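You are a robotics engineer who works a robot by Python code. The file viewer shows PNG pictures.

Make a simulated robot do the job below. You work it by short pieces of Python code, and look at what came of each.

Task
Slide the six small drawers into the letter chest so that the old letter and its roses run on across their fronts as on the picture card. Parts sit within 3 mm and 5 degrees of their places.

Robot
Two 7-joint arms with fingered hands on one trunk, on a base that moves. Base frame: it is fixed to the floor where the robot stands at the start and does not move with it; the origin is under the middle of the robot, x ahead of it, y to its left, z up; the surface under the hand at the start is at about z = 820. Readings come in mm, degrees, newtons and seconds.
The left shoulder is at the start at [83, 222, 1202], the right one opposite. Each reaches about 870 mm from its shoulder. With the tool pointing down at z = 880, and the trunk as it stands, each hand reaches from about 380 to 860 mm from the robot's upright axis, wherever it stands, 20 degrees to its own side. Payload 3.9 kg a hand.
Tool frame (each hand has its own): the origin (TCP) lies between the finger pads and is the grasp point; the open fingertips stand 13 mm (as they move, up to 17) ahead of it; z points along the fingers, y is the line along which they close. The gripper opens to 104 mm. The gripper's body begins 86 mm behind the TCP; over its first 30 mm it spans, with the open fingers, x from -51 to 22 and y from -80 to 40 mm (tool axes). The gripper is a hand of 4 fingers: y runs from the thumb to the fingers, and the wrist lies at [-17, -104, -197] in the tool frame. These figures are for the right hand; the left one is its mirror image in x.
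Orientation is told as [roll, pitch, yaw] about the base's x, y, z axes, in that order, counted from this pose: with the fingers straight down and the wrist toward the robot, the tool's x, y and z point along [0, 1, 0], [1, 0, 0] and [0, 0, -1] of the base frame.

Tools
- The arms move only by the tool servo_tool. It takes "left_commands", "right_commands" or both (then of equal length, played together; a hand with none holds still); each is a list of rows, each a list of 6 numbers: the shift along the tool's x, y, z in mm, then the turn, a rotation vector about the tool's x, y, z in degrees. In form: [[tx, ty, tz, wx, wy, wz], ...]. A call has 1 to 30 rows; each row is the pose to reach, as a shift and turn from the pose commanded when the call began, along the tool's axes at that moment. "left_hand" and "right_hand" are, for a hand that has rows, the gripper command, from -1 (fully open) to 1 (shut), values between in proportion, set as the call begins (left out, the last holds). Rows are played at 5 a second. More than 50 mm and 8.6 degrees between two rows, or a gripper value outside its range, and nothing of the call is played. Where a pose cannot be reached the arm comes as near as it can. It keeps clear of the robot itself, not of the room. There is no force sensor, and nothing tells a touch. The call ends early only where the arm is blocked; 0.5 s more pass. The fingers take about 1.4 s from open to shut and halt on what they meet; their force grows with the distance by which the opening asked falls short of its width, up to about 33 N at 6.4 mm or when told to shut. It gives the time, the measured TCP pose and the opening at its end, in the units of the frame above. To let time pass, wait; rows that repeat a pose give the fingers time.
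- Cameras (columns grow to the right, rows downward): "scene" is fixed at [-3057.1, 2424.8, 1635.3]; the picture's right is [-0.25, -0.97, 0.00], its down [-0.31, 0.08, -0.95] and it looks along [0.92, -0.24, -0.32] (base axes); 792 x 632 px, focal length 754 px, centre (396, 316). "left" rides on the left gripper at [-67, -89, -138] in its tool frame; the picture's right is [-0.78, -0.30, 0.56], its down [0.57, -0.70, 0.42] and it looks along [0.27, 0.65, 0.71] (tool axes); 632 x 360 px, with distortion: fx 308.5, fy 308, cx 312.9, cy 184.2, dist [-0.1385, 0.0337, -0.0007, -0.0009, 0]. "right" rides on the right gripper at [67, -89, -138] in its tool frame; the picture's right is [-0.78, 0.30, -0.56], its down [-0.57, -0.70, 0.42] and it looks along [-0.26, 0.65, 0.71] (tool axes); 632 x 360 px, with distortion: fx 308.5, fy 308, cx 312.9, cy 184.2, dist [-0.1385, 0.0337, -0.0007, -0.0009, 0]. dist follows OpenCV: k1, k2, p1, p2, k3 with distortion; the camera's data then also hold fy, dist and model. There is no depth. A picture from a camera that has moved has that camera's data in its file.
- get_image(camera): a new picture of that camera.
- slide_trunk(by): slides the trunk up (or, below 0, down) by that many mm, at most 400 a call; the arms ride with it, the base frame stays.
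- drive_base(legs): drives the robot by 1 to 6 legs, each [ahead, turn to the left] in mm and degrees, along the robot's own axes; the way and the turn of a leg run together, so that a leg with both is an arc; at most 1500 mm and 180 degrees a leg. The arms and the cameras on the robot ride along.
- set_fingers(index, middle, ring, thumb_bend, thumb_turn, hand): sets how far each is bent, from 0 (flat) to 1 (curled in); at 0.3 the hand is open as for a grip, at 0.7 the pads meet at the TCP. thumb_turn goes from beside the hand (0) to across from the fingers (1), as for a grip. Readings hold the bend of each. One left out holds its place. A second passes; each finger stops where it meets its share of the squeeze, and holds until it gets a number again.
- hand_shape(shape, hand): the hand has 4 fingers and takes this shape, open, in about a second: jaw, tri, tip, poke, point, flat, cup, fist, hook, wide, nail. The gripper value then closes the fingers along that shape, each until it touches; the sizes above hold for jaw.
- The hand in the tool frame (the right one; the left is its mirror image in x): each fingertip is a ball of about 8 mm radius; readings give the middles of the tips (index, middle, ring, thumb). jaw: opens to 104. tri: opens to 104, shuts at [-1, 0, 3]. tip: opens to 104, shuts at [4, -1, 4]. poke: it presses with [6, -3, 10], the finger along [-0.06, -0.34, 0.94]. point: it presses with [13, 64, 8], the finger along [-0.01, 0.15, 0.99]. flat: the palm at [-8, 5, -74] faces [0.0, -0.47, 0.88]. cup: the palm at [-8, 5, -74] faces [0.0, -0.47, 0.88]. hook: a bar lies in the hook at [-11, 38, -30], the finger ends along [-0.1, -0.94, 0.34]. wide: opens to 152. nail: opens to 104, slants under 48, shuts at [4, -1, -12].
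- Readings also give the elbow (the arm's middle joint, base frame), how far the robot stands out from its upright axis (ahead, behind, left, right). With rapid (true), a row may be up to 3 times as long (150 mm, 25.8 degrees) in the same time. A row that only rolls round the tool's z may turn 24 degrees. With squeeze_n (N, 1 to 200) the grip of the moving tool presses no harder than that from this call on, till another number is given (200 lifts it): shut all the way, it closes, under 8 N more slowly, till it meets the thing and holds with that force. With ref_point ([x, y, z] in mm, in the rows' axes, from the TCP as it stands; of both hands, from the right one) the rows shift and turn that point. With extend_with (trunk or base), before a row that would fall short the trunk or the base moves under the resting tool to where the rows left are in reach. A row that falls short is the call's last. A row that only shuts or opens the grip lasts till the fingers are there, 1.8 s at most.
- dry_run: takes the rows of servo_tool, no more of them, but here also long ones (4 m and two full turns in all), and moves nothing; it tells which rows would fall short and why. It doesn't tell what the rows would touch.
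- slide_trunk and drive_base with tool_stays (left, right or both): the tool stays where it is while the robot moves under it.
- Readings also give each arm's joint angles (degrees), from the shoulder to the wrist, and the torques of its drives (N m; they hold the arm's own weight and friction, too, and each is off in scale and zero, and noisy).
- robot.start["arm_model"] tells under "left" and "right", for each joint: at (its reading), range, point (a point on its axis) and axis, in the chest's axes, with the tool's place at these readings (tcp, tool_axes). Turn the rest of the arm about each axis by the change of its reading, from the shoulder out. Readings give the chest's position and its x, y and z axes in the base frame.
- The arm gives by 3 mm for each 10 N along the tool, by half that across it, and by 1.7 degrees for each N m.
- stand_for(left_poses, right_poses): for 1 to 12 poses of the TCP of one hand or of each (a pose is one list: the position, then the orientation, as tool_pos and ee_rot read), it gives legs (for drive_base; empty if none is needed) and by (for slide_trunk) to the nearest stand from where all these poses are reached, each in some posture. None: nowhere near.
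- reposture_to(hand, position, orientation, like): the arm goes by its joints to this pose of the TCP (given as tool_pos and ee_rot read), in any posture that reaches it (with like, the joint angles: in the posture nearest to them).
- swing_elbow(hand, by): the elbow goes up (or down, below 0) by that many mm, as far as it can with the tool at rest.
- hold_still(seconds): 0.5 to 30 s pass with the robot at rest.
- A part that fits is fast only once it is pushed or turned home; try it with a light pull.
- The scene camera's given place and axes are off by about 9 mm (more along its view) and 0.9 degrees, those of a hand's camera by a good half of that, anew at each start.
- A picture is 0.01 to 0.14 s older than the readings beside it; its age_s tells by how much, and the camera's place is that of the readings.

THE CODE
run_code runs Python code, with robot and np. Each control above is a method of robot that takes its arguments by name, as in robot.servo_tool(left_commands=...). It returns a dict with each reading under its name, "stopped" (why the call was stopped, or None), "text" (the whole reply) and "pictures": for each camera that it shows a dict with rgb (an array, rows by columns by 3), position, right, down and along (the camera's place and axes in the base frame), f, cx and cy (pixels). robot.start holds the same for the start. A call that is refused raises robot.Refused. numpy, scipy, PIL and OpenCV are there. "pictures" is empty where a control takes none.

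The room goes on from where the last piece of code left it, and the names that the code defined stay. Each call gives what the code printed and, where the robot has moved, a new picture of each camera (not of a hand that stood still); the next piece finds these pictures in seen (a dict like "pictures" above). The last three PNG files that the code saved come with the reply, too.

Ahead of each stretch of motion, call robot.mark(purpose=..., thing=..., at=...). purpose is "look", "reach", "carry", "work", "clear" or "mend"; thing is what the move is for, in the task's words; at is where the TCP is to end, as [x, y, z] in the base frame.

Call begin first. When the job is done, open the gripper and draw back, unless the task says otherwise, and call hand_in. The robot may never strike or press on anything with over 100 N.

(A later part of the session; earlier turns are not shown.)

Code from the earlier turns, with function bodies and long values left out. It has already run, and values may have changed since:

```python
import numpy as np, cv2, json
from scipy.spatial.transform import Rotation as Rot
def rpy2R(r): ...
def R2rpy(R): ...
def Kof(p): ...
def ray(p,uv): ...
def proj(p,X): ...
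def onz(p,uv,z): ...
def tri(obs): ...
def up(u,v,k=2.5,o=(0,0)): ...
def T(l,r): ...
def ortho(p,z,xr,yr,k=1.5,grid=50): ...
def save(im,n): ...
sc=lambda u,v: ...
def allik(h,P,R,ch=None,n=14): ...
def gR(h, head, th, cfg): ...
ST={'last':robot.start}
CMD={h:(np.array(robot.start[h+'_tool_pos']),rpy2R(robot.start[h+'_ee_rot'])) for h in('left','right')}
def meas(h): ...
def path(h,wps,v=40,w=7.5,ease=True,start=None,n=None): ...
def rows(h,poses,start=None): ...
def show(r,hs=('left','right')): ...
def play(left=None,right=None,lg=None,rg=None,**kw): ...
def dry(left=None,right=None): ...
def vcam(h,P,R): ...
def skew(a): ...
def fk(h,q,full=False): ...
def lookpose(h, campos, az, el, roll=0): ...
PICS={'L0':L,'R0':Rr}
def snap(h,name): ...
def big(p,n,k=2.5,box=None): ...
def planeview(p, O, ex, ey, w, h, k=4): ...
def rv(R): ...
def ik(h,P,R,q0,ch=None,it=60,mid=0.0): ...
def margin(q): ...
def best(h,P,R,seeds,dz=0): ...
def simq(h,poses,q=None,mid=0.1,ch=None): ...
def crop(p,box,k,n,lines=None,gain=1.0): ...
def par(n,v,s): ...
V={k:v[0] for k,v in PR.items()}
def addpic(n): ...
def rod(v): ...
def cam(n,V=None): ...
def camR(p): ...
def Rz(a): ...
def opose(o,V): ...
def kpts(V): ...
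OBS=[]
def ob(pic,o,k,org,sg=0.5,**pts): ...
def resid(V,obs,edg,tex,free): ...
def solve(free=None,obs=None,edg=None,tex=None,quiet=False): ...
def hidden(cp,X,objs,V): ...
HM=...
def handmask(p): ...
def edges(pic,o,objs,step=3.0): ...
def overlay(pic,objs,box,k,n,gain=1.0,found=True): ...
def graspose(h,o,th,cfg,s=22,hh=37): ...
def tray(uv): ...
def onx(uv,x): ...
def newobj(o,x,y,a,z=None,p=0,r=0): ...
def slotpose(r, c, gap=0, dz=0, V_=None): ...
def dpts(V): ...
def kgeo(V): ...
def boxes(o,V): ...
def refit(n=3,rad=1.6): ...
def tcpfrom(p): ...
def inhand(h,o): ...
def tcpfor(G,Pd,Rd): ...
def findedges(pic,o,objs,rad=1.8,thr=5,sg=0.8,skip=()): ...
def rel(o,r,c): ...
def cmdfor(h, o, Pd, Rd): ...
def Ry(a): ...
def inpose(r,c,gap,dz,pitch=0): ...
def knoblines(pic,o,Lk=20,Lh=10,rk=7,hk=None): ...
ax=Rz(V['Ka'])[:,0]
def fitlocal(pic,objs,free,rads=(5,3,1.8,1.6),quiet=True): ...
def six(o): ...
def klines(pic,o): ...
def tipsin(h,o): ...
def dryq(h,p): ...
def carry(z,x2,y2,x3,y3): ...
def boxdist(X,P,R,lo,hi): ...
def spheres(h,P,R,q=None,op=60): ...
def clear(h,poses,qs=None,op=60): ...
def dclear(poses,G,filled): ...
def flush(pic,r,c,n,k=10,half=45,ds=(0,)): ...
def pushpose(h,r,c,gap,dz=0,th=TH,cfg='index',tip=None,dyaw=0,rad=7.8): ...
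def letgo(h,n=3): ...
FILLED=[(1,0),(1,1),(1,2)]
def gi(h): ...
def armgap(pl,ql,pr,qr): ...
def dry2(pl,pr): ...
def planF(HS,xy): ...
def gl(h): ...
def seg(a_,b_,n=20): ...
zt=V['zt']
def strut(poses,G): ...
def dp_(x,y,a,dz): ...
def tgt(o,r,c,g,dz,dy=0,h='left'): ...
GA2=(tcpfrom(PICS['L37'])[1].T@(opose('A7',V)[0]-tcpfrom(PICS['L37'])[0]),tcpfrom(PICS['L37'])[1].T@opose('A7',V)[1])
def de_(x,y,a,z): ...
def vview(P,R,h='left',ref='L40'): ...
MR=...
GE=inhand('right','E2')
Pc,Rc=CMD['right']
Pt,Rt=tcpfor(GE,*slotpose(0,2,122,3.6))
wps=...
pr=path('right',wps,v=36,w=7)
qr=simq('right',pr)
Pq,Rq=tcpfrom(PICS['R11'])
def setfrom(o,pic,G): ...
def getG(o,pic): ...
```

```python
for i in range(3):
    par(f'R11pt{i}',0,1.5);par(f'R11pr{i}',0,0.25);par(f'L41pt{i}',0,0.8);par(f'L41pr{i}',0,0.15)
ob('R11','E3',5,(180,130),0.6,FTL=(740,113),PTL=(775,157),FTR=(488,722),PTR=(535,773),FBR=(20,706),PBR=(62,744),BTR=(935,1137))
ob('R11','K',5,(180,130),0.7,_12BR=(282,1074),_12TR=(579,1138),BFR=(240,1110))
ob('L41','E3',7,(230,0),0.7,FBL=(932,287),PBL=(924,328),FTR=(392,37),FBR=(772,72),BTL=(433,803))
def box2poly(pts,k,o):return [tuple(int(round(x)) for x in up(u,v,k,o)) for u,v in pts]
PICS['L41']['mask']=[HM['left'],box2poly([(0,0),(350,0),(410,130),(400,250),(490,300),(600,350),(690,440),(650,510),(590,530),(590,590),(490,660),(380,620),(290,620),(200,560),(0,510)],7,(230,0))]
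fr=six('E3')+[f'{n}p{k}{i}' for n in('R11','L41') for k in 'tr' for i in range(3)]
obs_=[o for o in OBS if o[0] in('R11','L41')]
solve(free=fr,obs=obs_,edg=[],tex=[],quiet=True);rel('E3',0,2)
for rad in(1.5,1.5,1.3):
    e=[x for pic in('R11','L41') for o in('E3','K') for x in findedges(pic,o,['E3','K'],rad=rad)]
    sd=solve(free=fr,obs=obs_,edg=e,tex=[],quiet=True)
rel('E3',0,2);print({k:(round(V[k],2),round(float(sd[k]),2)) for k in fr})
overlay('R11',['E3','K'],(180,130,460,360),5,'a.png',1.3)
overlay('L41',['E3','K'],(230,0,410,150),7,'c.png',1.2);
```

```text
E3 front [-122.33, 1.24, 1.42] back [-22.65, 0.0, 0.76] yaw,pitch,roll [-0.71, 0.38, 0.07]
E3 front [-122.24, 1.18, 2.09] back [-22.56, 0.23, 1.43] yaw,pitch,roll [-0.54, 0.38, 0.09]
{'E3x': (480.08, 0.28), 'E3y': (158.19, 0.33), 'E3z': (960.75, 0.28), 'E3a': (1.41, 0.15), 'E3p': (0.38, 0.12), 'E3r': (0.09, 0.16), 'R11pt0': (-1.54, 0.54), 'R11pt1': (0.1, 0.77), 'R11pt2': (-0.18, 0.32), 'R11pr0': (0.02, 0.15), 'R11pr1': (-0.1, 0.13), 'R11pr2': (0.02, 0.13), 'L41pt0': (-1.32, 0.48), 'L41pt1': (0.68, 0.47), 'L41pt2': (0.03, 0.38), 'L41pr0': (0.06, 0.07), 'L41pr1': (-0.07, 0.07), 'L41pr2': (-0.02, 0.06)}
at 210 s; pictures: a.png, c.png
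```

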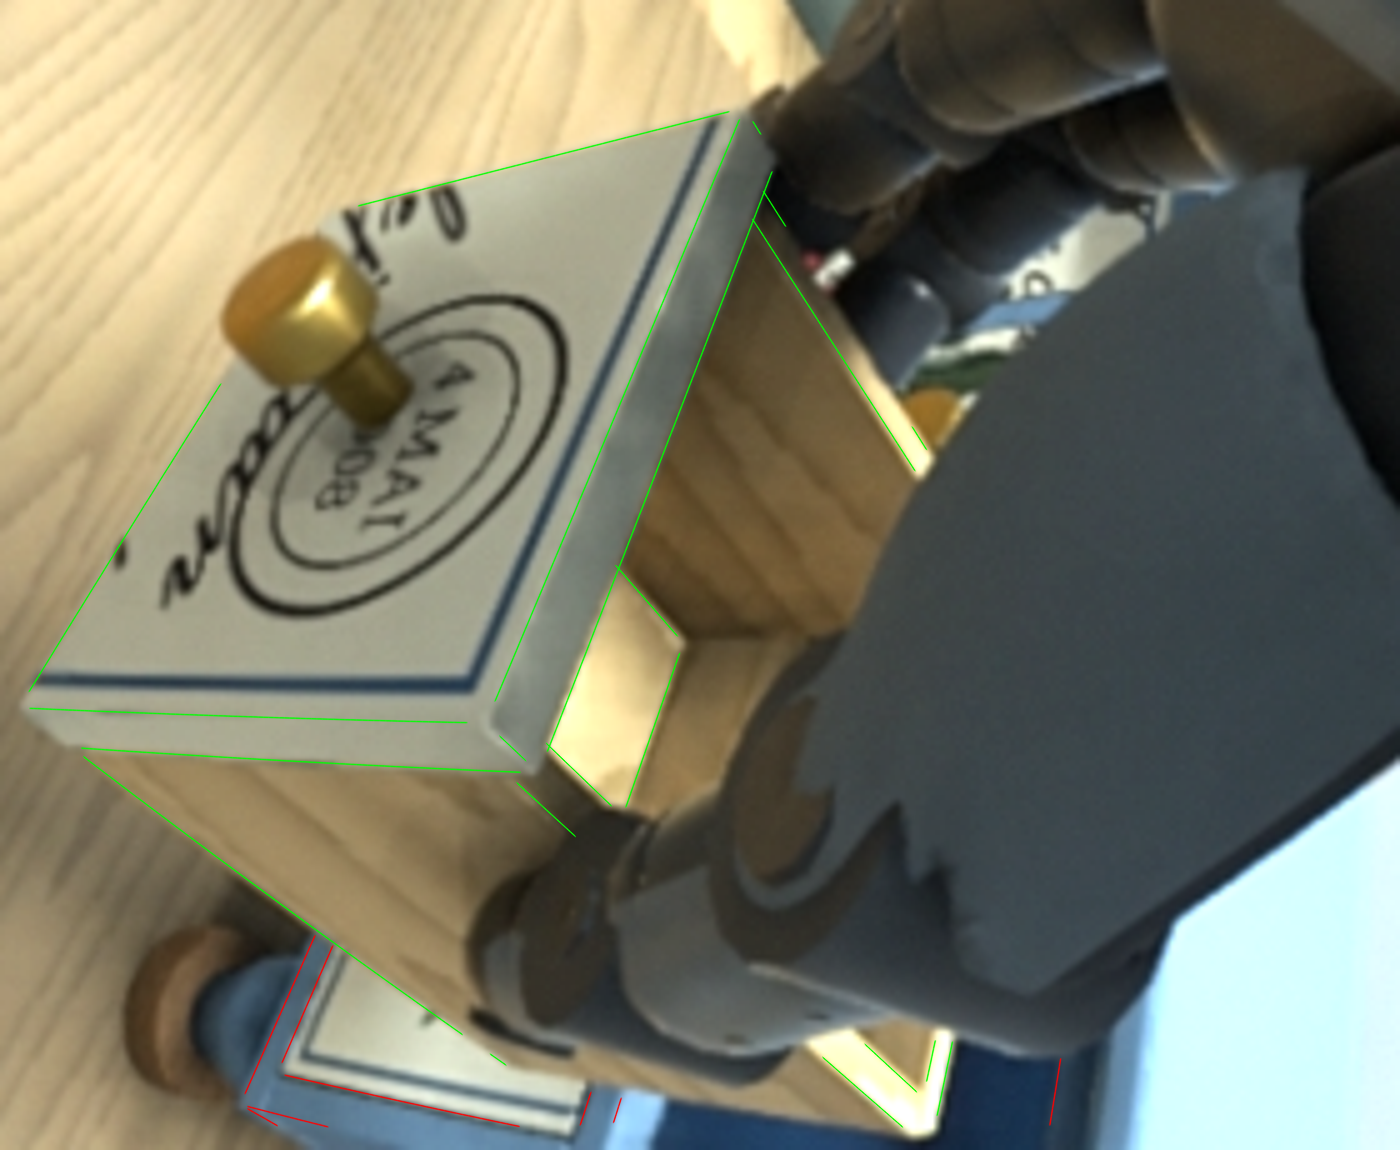

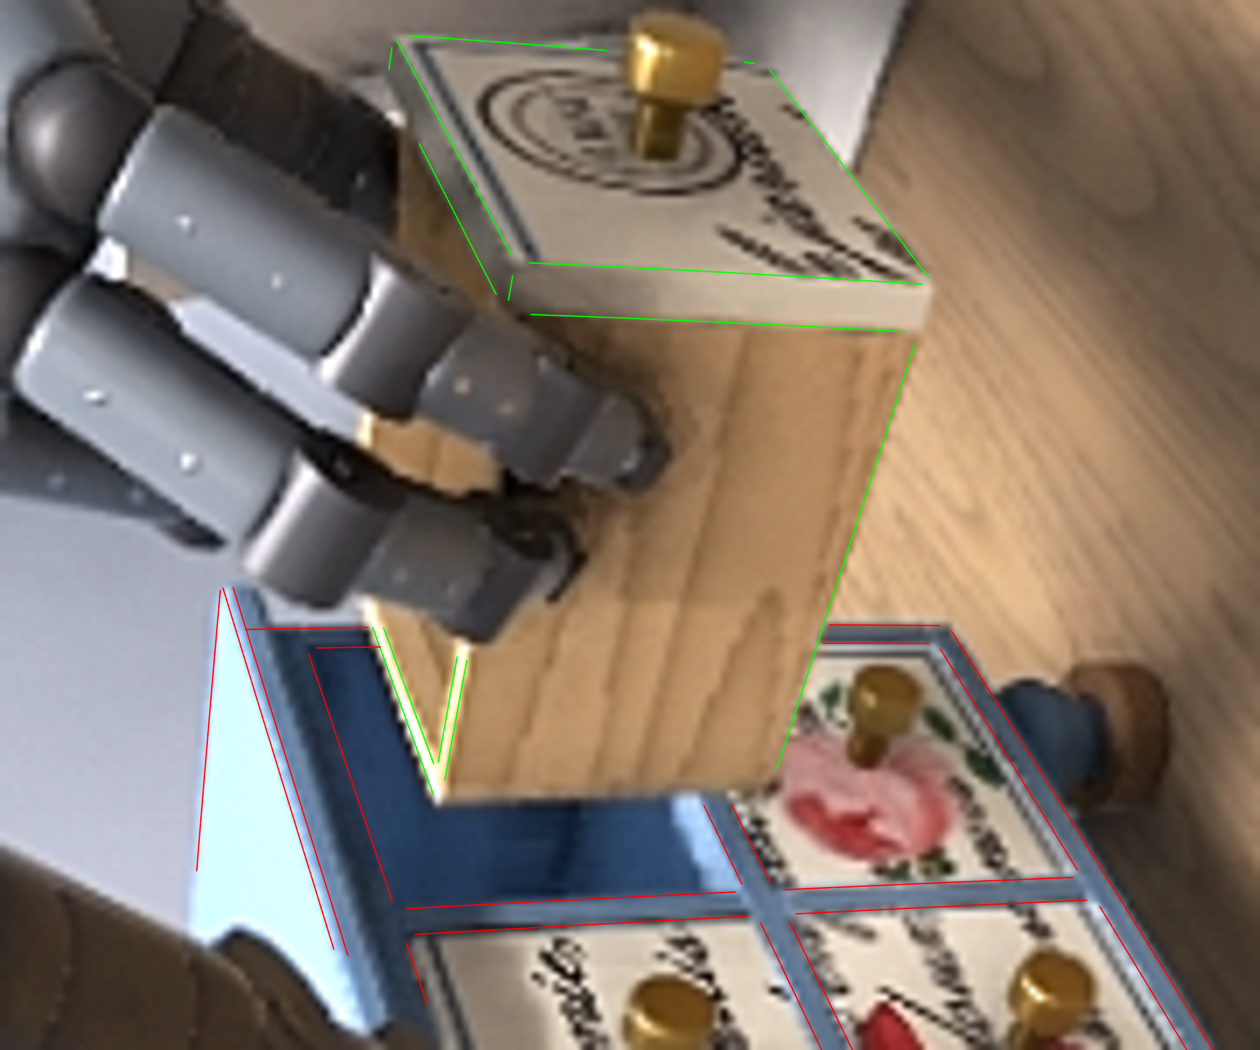

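```python
GE3=getG('E3','R11');print(GE3[0],GA2[0])
for g in(57.5,59,60.5):
    p_=[tcpfor(GE3,*inpose(0,2,g,2.2))];print(g,clear('right',p_,op=44))
print('A',clear('left',[tcpfor(GA2,*inpose(0,0,56.2,1.6))],op=44))
w0=tgt('E3',0,2,104.5,3.4,0.8,'right')
play(right=path('right',[w0],v=7,ease=False))
```

```text
[52.  -3.1 35.3] [-49.1  -1.1  37. ]
57.5 {('chest', 'thumb'): (15, 0), ('chest', 'ring'): (3, 0), ('chest', 'finger'): (4, 0)}
59 {('chest', 'thumb'): (17, 0), ('chest', 'ring'): (3, 0), ('chest', 'finger'): (5, 0)}
60.5 {('chest', 'thumb'): (18, 0), ('chest', 'ring'): (3, 0), ('chest', 'finger'): (7, 0)}
A {('chest', 'thumb'): (18, 0), ('chest', 'ring'): (3, 0), ('chest', 'finger'): (6, 0)}
t 210.9 stopped None
  right [530.0, 160.8, 1016.9] [-24.1, 0.4, 91.5] gap 71.0 q [83.8, 33.1, -71.7, 86.2, -96.8, 47.4, 151.6] elb [372.2, -272.9, 1210.1] err [-0.4  0.5  0.5]
at 211 s; pictures: scene, right
```

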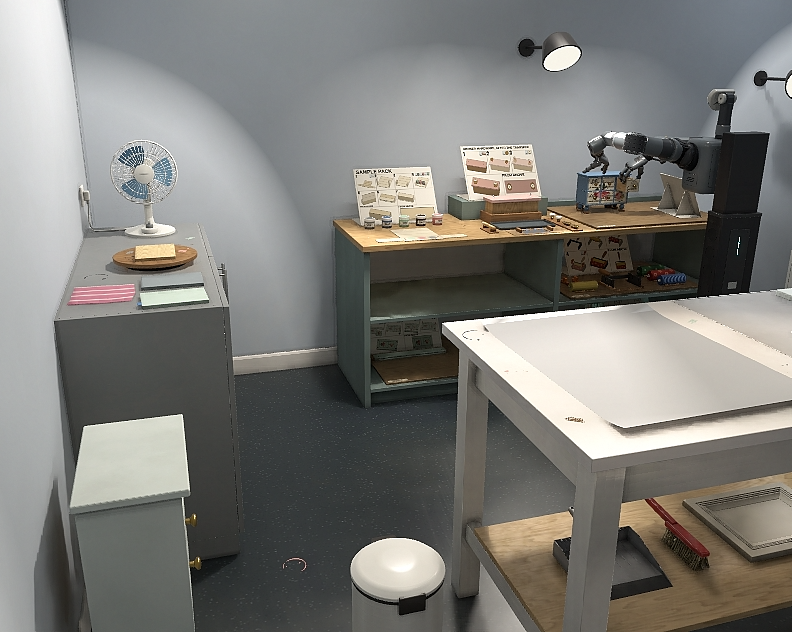

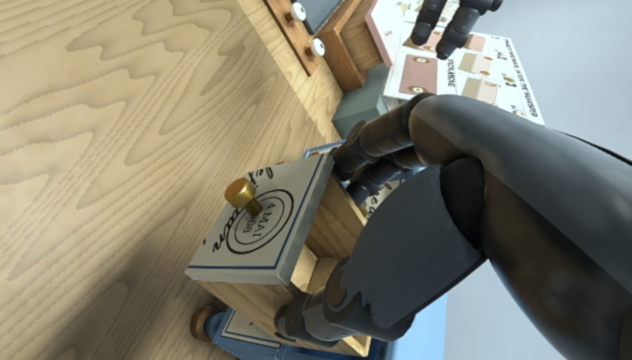

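```python
def both(o,G,rn,ln,maskl=None):
    snap('right',rn);addpic(rn);PICS[rn]['mask']=MR;snap('left',ln);addpic(ln)
    for k in 'tr':
        for i in range(3):
            par(f'{rn}p{k}{i}',V[f'R11p{k}{i}'],0.6 if k=='t' else .1);V[f'{rn}p{k}{i}']=V[f'R11p{k}{i}']
            par(f'{ln}p{k}{i}',V[f'L41p{k}{i}'],0.3 if k=='t' else .05);V[f'{ln}p{k}{i}']=V[f'L41p{k}{i}']
    setfrom(o,rn,G);print(tcpfrom(PICS[rn])[0],CMD['right'][0]);rel(o,0,2)
both('E4',GE3,'R12','L42')
PICS['L42']['mask']=[HM['left'],[(x-3,y+14) for x,y in PICS['L41']['mask'][1]]]
fr=six('E4')+[f'{n}p{k}{i}' for n in('R12','L42') for k in 'tr' for i in range(3)]
for rad in(1.5,1.5,1.3):
    e=[x for pic in('R12','L42') for o in('E4','K') for x in findedges(pic,o,['E4','K'],rad=rad)]
    sd=solve(free=fr,obs=[],edg=e,tex=[],quiet=True)
rel('E4',0,2)
overlay('R12',['E4','K'],(180,130,460,360),5,'a.png',1.3)
overlay('L42',['E4','K'],(230,0,410,150),7,'c.png',1.2);
```

```text
[ 531.4  163.  1016.4] [ 530.4  160.3 1016.4]
E4 front [-103.77, 1.0, 4.18] back [-4.08, 1.15, 4.25] yaw,pitch,roll [0.09, -0.04, -0.13]
E4 front [-103.83, 0.2, 3.54] back [-4.15, 0.67, 3.66] yaw,pitch,roll [0.27, -0.07, -0.35]
at 211 s; pictures: a.png, c.png
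```

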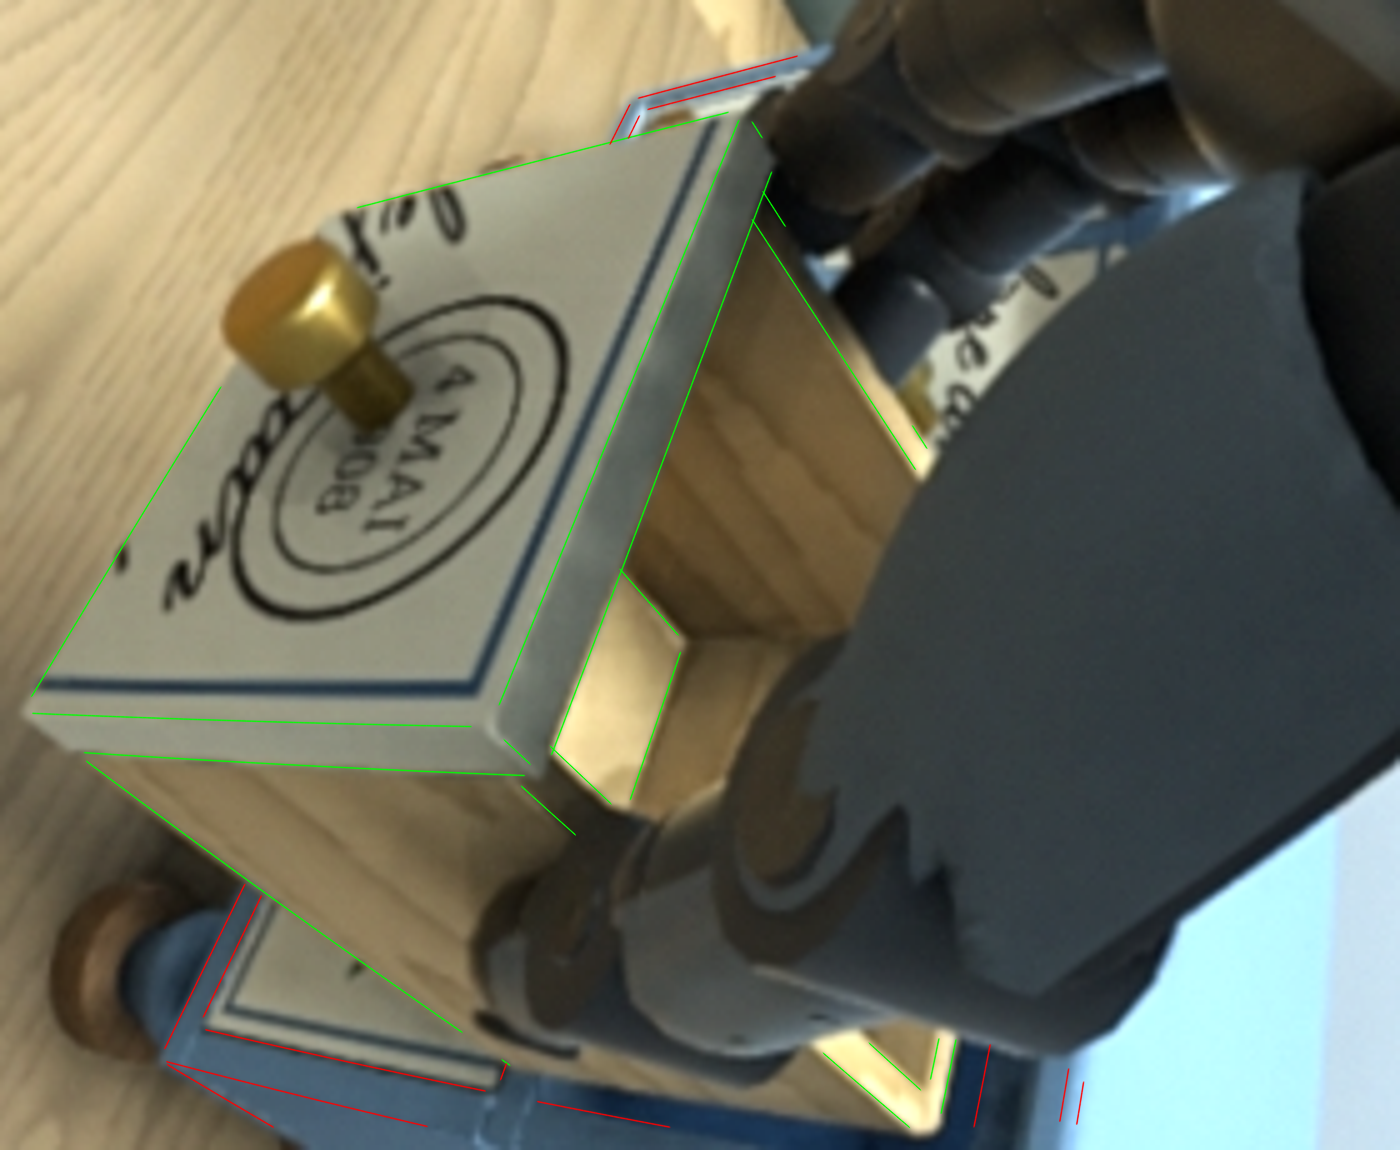

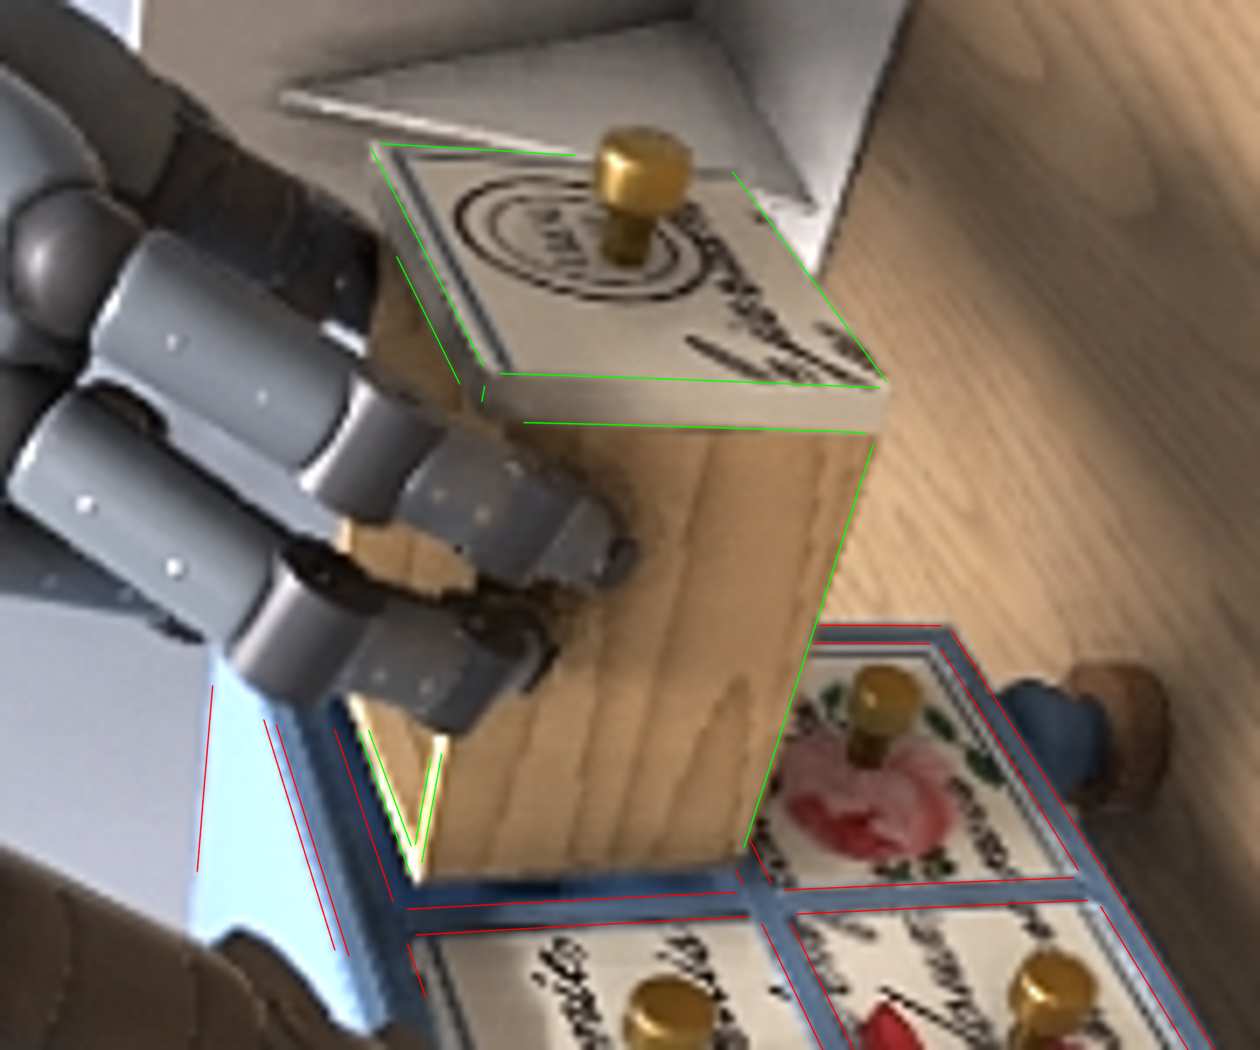

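```python
w=[tgt('E4',0,2,g,dz,0.3,'right') for g,dz in((78,3.2),(59,2.2))]
pi_=path('right',w,v=11);print(len(pi_))
play(right=pi_)
both('E5',getG('E4','R12'),'R13','L43')
overlay('R13',['E5','K'],(180,100,460,360),4,'a.png',1.3)
overlay('L43',['E5','K'],(230,0,410,150),7,'c.png',1.2);print(ST['last']['right_joint torques'])
```

```text
6
t 212.4 stopped None
  right [575.3, 161.4, 1015.6] [-24.2, -0.1, 91.2] gap 71.0 q [82.6, 29.6, -70.2, 75.7, -92.6, 47.2, 142.0] elb [379.3, -260.9, 1194.6] err [ 0.  -0.   0.6]
[ 576.5  163.3 1015.7] [ 575.3  161.4 1015. ]
E5 front [-58.75, -0.18, 2.87] back [40.93, -0.58, 2.97] yaw,pitch,roll [-0.23, -0.06, 0.17]
[13.63, 3.29, 10.85, -1.17, 0.82, -0.82, -0.04]
at 212 s; pictures: scene, right, a.png, c.png
```

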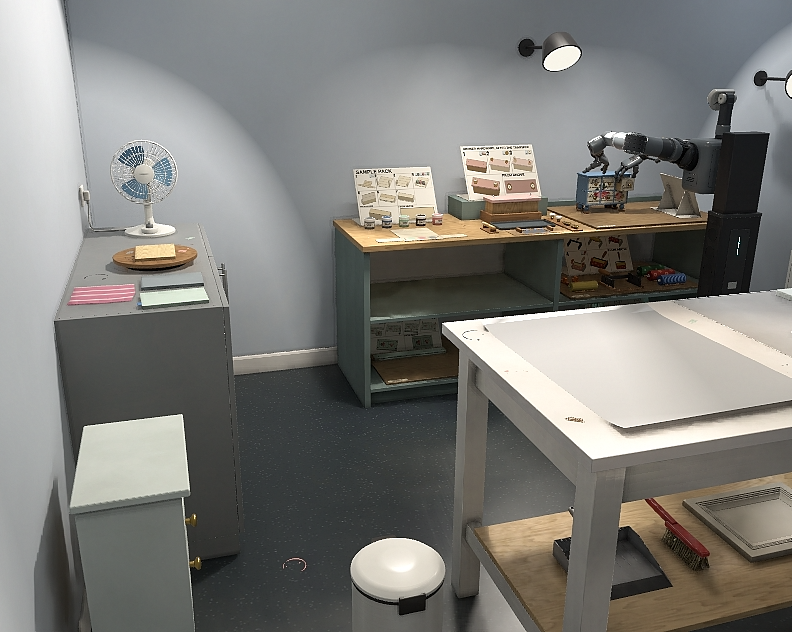

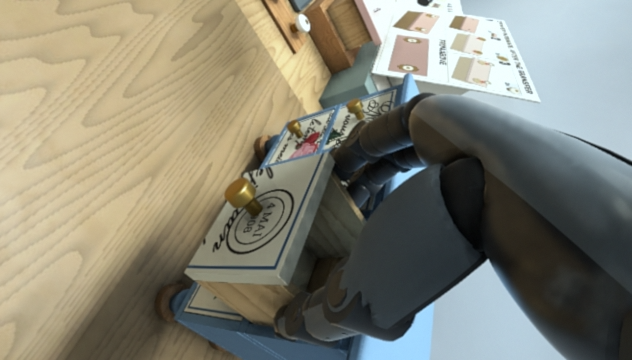

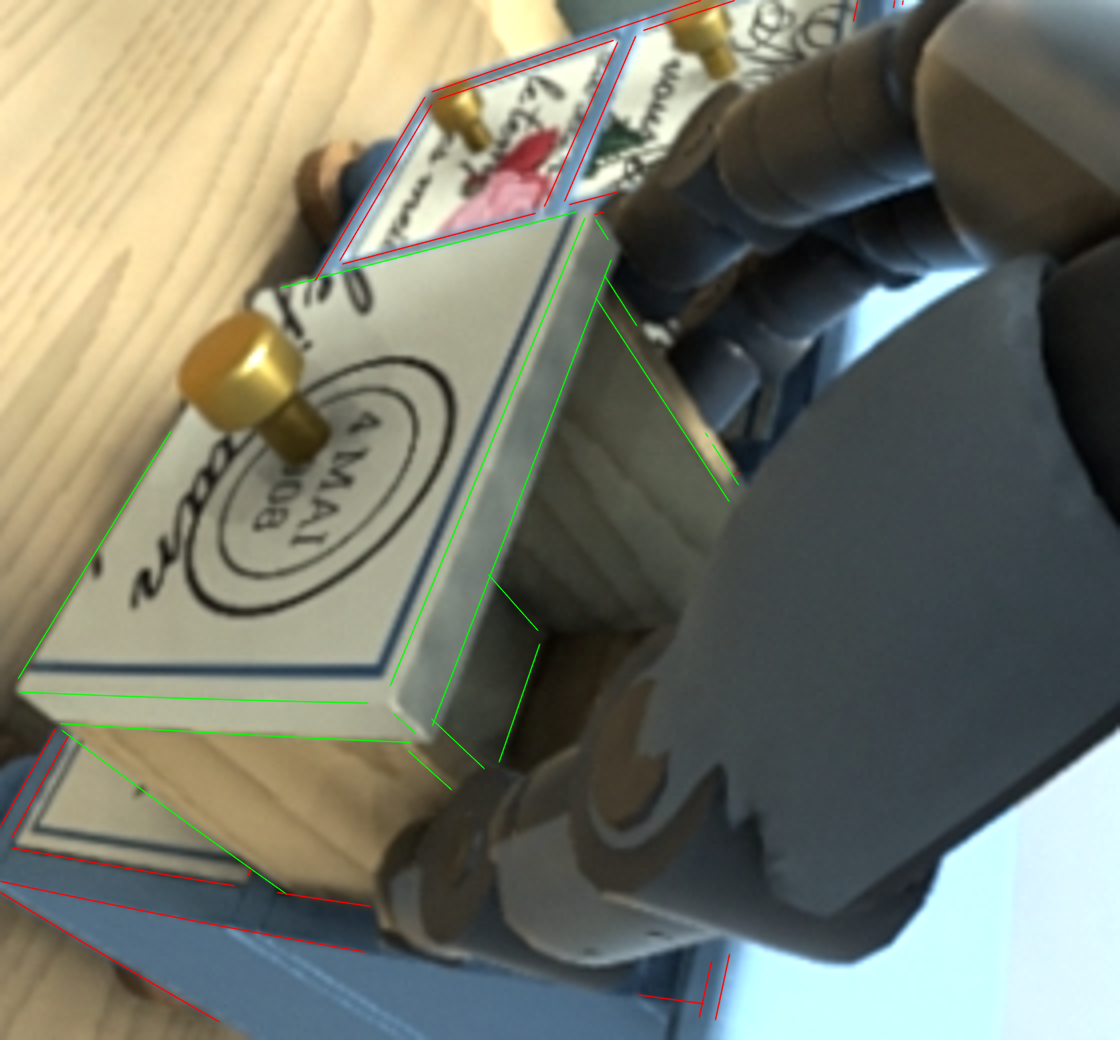

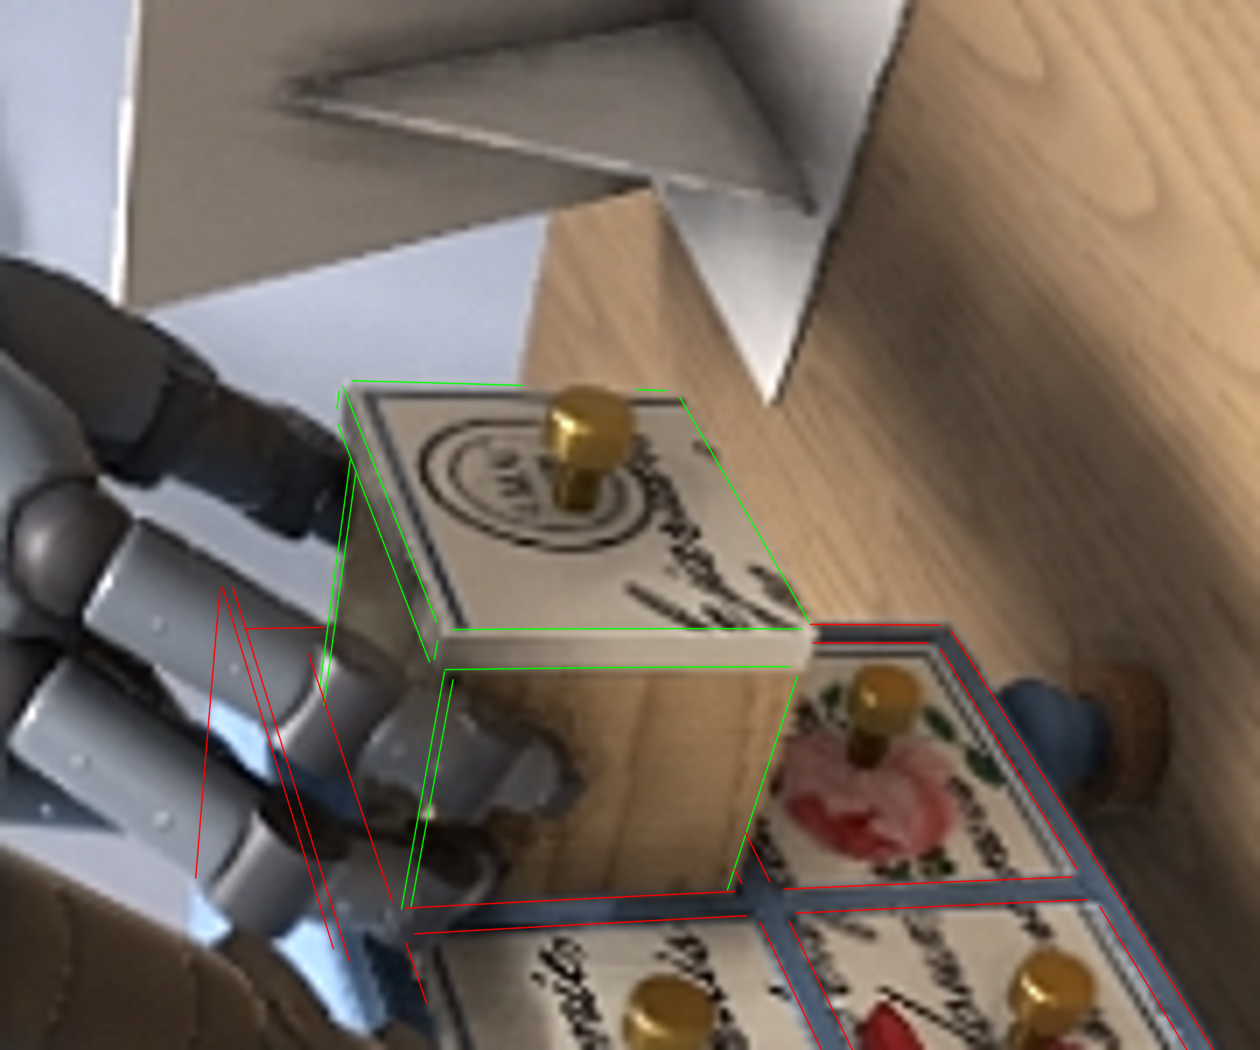

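```python
tipsin('right','E5')
kwR=dict(th=30,cfg='ring',tip=np.array([-10.6,60,3.5]),rad=8.5)
Pc,Rc=CMD['right']
l1=letgo('right',3)
wb=(Pc-ax*64,Rc)
pp0=pushpose('right',0,2,59+13,-10,**kwR)
mid=((wb[0]+pp0[0])/2-ax*12,Rot.from_matrix([Rc,pp0[1]]).mean().as_matrix())
p1=path('right',[wb,mid,pp0],start=l1[-1],v=26)
p2=path('right',[pushpose('right',0,2,g,dz,**kwR) for g,dz in((60,-10),(30,-3.5),(-0.4,-0.5))],start=pp0,v=12)
qs=simq('right',l1+p1+p2)
for (p,r),(q,e,er) in zip(l1+p1+p2,qs):print(p.round(),np.round(R2rpy(r)),q.round(),round(e,1))
print(dryq('right',l1+p1+p2),clear('right',p1+p2,qs[3:]))
Pd,Rd=slotpose(0,2,59,0)
for p,r in p1:
    sp=spheres('right',p,r);X=np.array([s[1] for s in sp]);rr=np.array([s[2] for s in sp])
    print(round((boxdist(X,Pd,Rd,[-3,-38,-8],[50,38,66])-rr).min()),round((boxdist(X,Pd,Rd,[-20,-7.5,16],[0,7.5,40])-rr).min()),end=' | ')
```

```text
tips in drawer [[23.4, 42.6, 45.5], [43.6, 43.2, 54.7], [32.9, -1.8, 124.5], [33.9, -42.2, 51.9]]
[ 575.  161. 1015.] [-24.  -0.  91.] [ 82.  30. -70.  76. -92.  47. 142.] 0.0
[ 575.  161. 1016.] [-24.  -0.  91.] [ 82.  30. -70.  76. -92.  47. 142.] 0.0
[ 575.  161. 1016.] [-24.  -0.  91.] [ 83.  30. -70.  76. -92.  47. 142.] 0.0
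[ 564.  161. 1016.] [-24.  -0.  91.] [ 83.  31. -70.  79. -93.  47. 144.] 0.0
[ 542.  161. 1016.] [-24.  -0.  91.] [ 83.  32. -71.  84. -96.  47. 149.] 0.0
[ 520.  160. 1015.] [-24.  -0.  91.] [ 83.  34. -71.  89. -99.  48. 154.] 0.0
[ 501.  152. 1011.] [-25.  -0.  91.] [  81.   36.  -70.   95. -103.   49.  158.] 0.0
[ 492.  135. 1001.] [-26.  -0.  91.] [  77.   39.  -68.  100. -108.   49.  160.] 0.0
[491. 116. 990.] [-28.  -0.  92.] [  72.   41.  -65.  104. -112.   50.  158.] 0.0
[493. 103. 982.] [-29.  -0.  92.] [  68.   42.  -63.  105. -114.   51.  156.] 0.0
[495.  97. 979.] [-30.   0.  92.] [  64.   42.  -60.  106. -116.   52.  154.] 0.0
[500.  98. 979.] [-30.   0.  92.] [  62.   41.  -57.  105. -117.   54.  152.] 0.0
[512.  98. 979.] [-30.   0.  92.] [  61.   39.  -55.  103. -117.   55.  149.] 0.0
[523.  98. 982.] [-30.   0.  92.] [  60.   38.  -53.  100. -116.   56.  146.] 0.0
[533.  99. 985.] [-30.   0.  92.] [  59.   36.  -52.   98. -115.   56.  144.] 0.0
[545.  99. 987.] [-30.   0.  92.] [  59.   35.  -51.   96. -115.   57.  141.] 0.0
[556. 100. 988.] [-30.   0.  92.] [  60.   34.  -50.   93. -114.   57.  139.] 0.0
[564. 100. 988.] [-30.   0.  92.] [  60.   33.  -50.   91. -114.   57.  138.] 0.0
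[567. 100. 989.] [-30.   0.  92.] [  60.   33.  -49.   90. -114.   57.  137.] 0.0
every row is in reach {('chest', 'thumb'): (29, 0), ('chest', 'ring'): (8, 15), ('chest', 'finger'): (16, 0)}
5 46 | 7 44 | 16 44 | 23 41 | 28 28 | 27 16 | 26 12 | 25 11 |
at 212 s; pictures: scene
```

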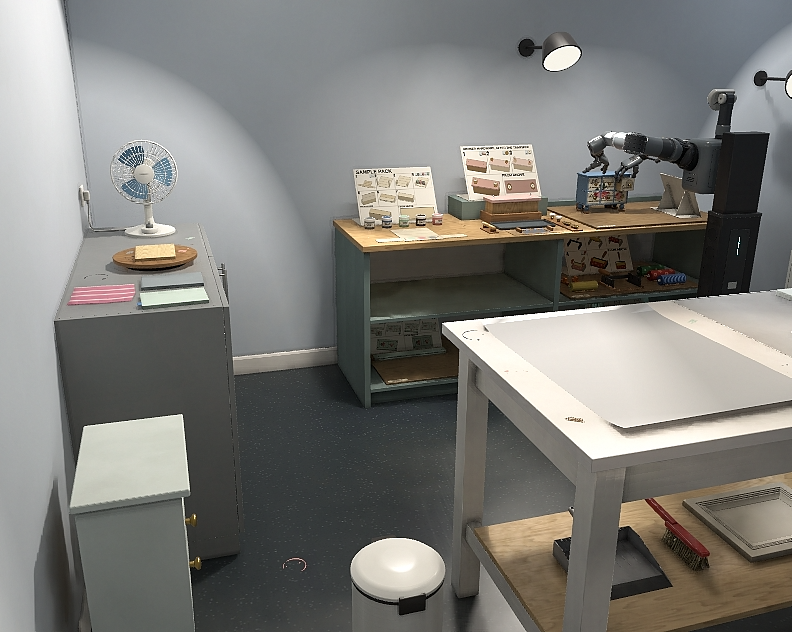

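```python
robot.mark(purpose='reach',thing='knob of the top-right drawer',at=pp0[0].round().tolist())
play(right=l1+p1,rg=-1)
print(ST['last']['right_fingertips'],clear('right',[CMD['right']],simq('right',[CMD['right']])))
def snap2(rn,ln):
    snap('right',rn);addpic(rn);snap('left',ln);addpic(ln)
    for k in 'tr':
        for i in range(3): V[f'{rn}p{k}{i}']=V[f'R11p{k}{i}'];V[f'{ln}p{k}{i}']=V[f'L41p{k}{i}']
snap2('R14','L44')
Pe_,R_=slotpose(0,2,0,0);P_=Pe_+R_@Ry(-8.7)@[-58.5,0,0];newobj('T',P_[0],P_[1],V['Ka'],P_[2],-8.7,0);tipsin('right','T')
Pt,Rt=tcpfrom(PICS['R14']);tipw=Pt+Rt@np.array(ST['last']['right_fingertips'][1])
crop(PICS['R14'],(250,110,470,330),5,'a.png',klines('R14','T')+[(proj(cam('R14'),tipw[None]),(255,0,0))],1.3)
crop(PICS['L44'],(230,0,410,150),7,'c.png',klines('L44','T')+[(proj(cam('L44'),tipw[None]),(255,0,0))],1.2);
```

```text
t 219.9 stopped None
  right [495.8, 97.4, 980.0] [-30.1, 0.0, 91.9] gap 93.6 q [79.5, 46.9, -75.8, 105.7, -109.9, 40.8, 161.4] elb [355.0, -342.9, 1209.8] err [ 1.1 -0.1  1. ]
[[11.7, 59.5, 3.4], [-10.7, 59.3, 4.3], [-29.7, -6.7, -53.8], [0.2, -59.8, 1.0]] {}
tips in drawer [[-55.2, -0.6, 30.1], [-34.0, -0.8, 37.4], [-37.6, -66.8, 98.4], [-45.5, -119.9, 36.5]]
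at 220 s; pictures: scene, right, a.png, c.png
```

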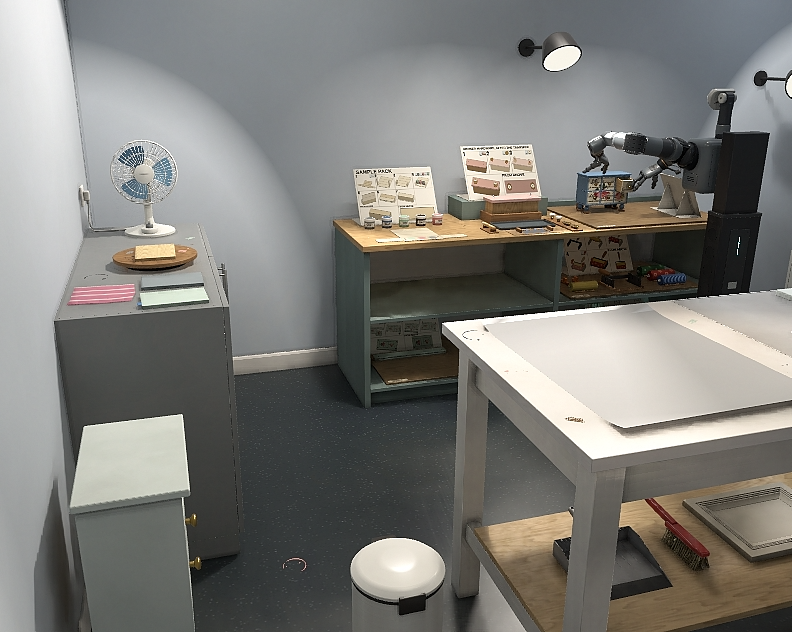

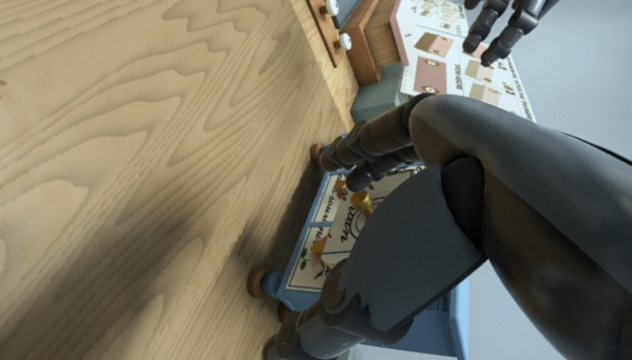

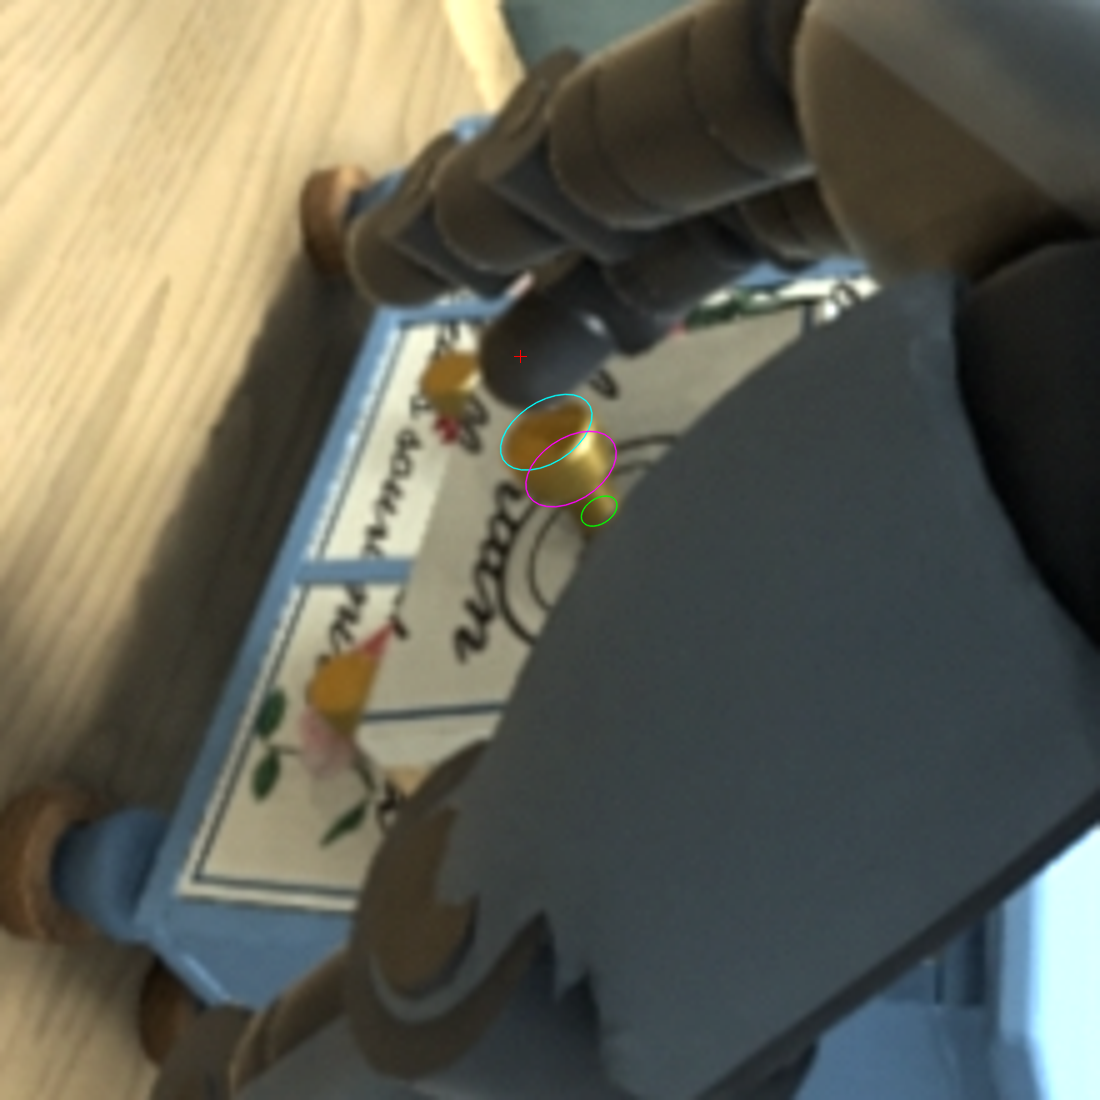

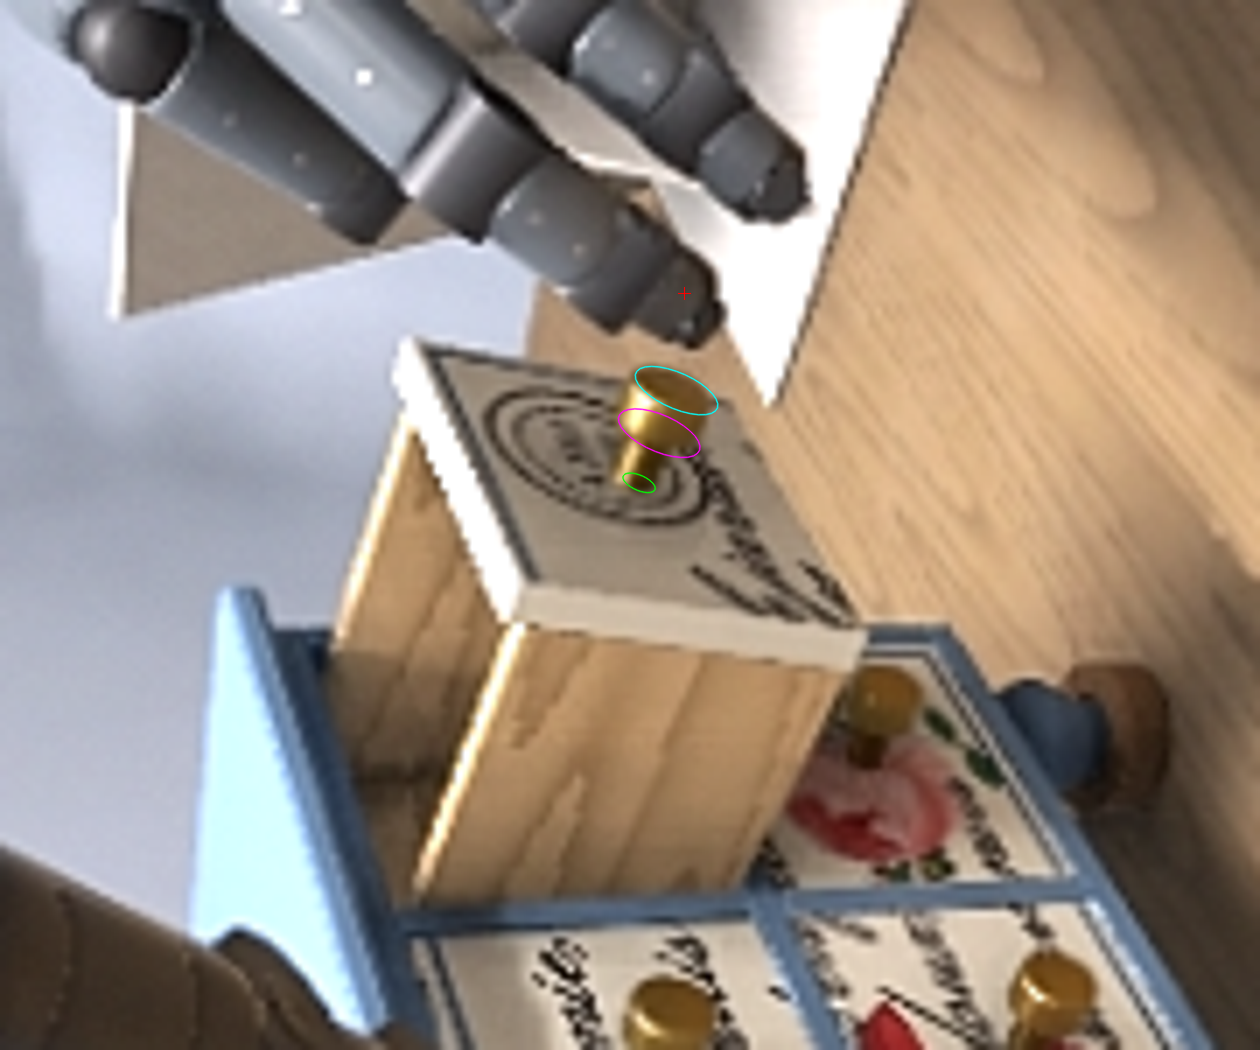

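```python
p2=path('right',[pushpose('right',0,2,g,dz,**kwR) for g,dz in((60,-10.5),(30,-4),(-0.2,-1))],v=12)
robot.mark(purpose='work',thing='top-right drawer',at=p2[-1][0].round().tolist())
play(right=p2)
snap2('R15','L45')
flush('R15',0,2,'a.png',7,60);flush('L45',0,2,'b.png',10,40);
```

```text
t 221.9 stopped None
  right [567.1, 100.3, 989.3] [-29.9, 0.1, 91.9] gap 93.6 q [78.4, 42.1, -73.9, 89.9, -98.0, 39.6, 143.4] elb [363.0, -324.8, 1198.6] err [0.3 0.4 1.3]
px per mm depth [0.4 0.9]
px per mm depth [-0.1  0.6]
at 222 s; pictures: scene, right, a.png, b.png
```

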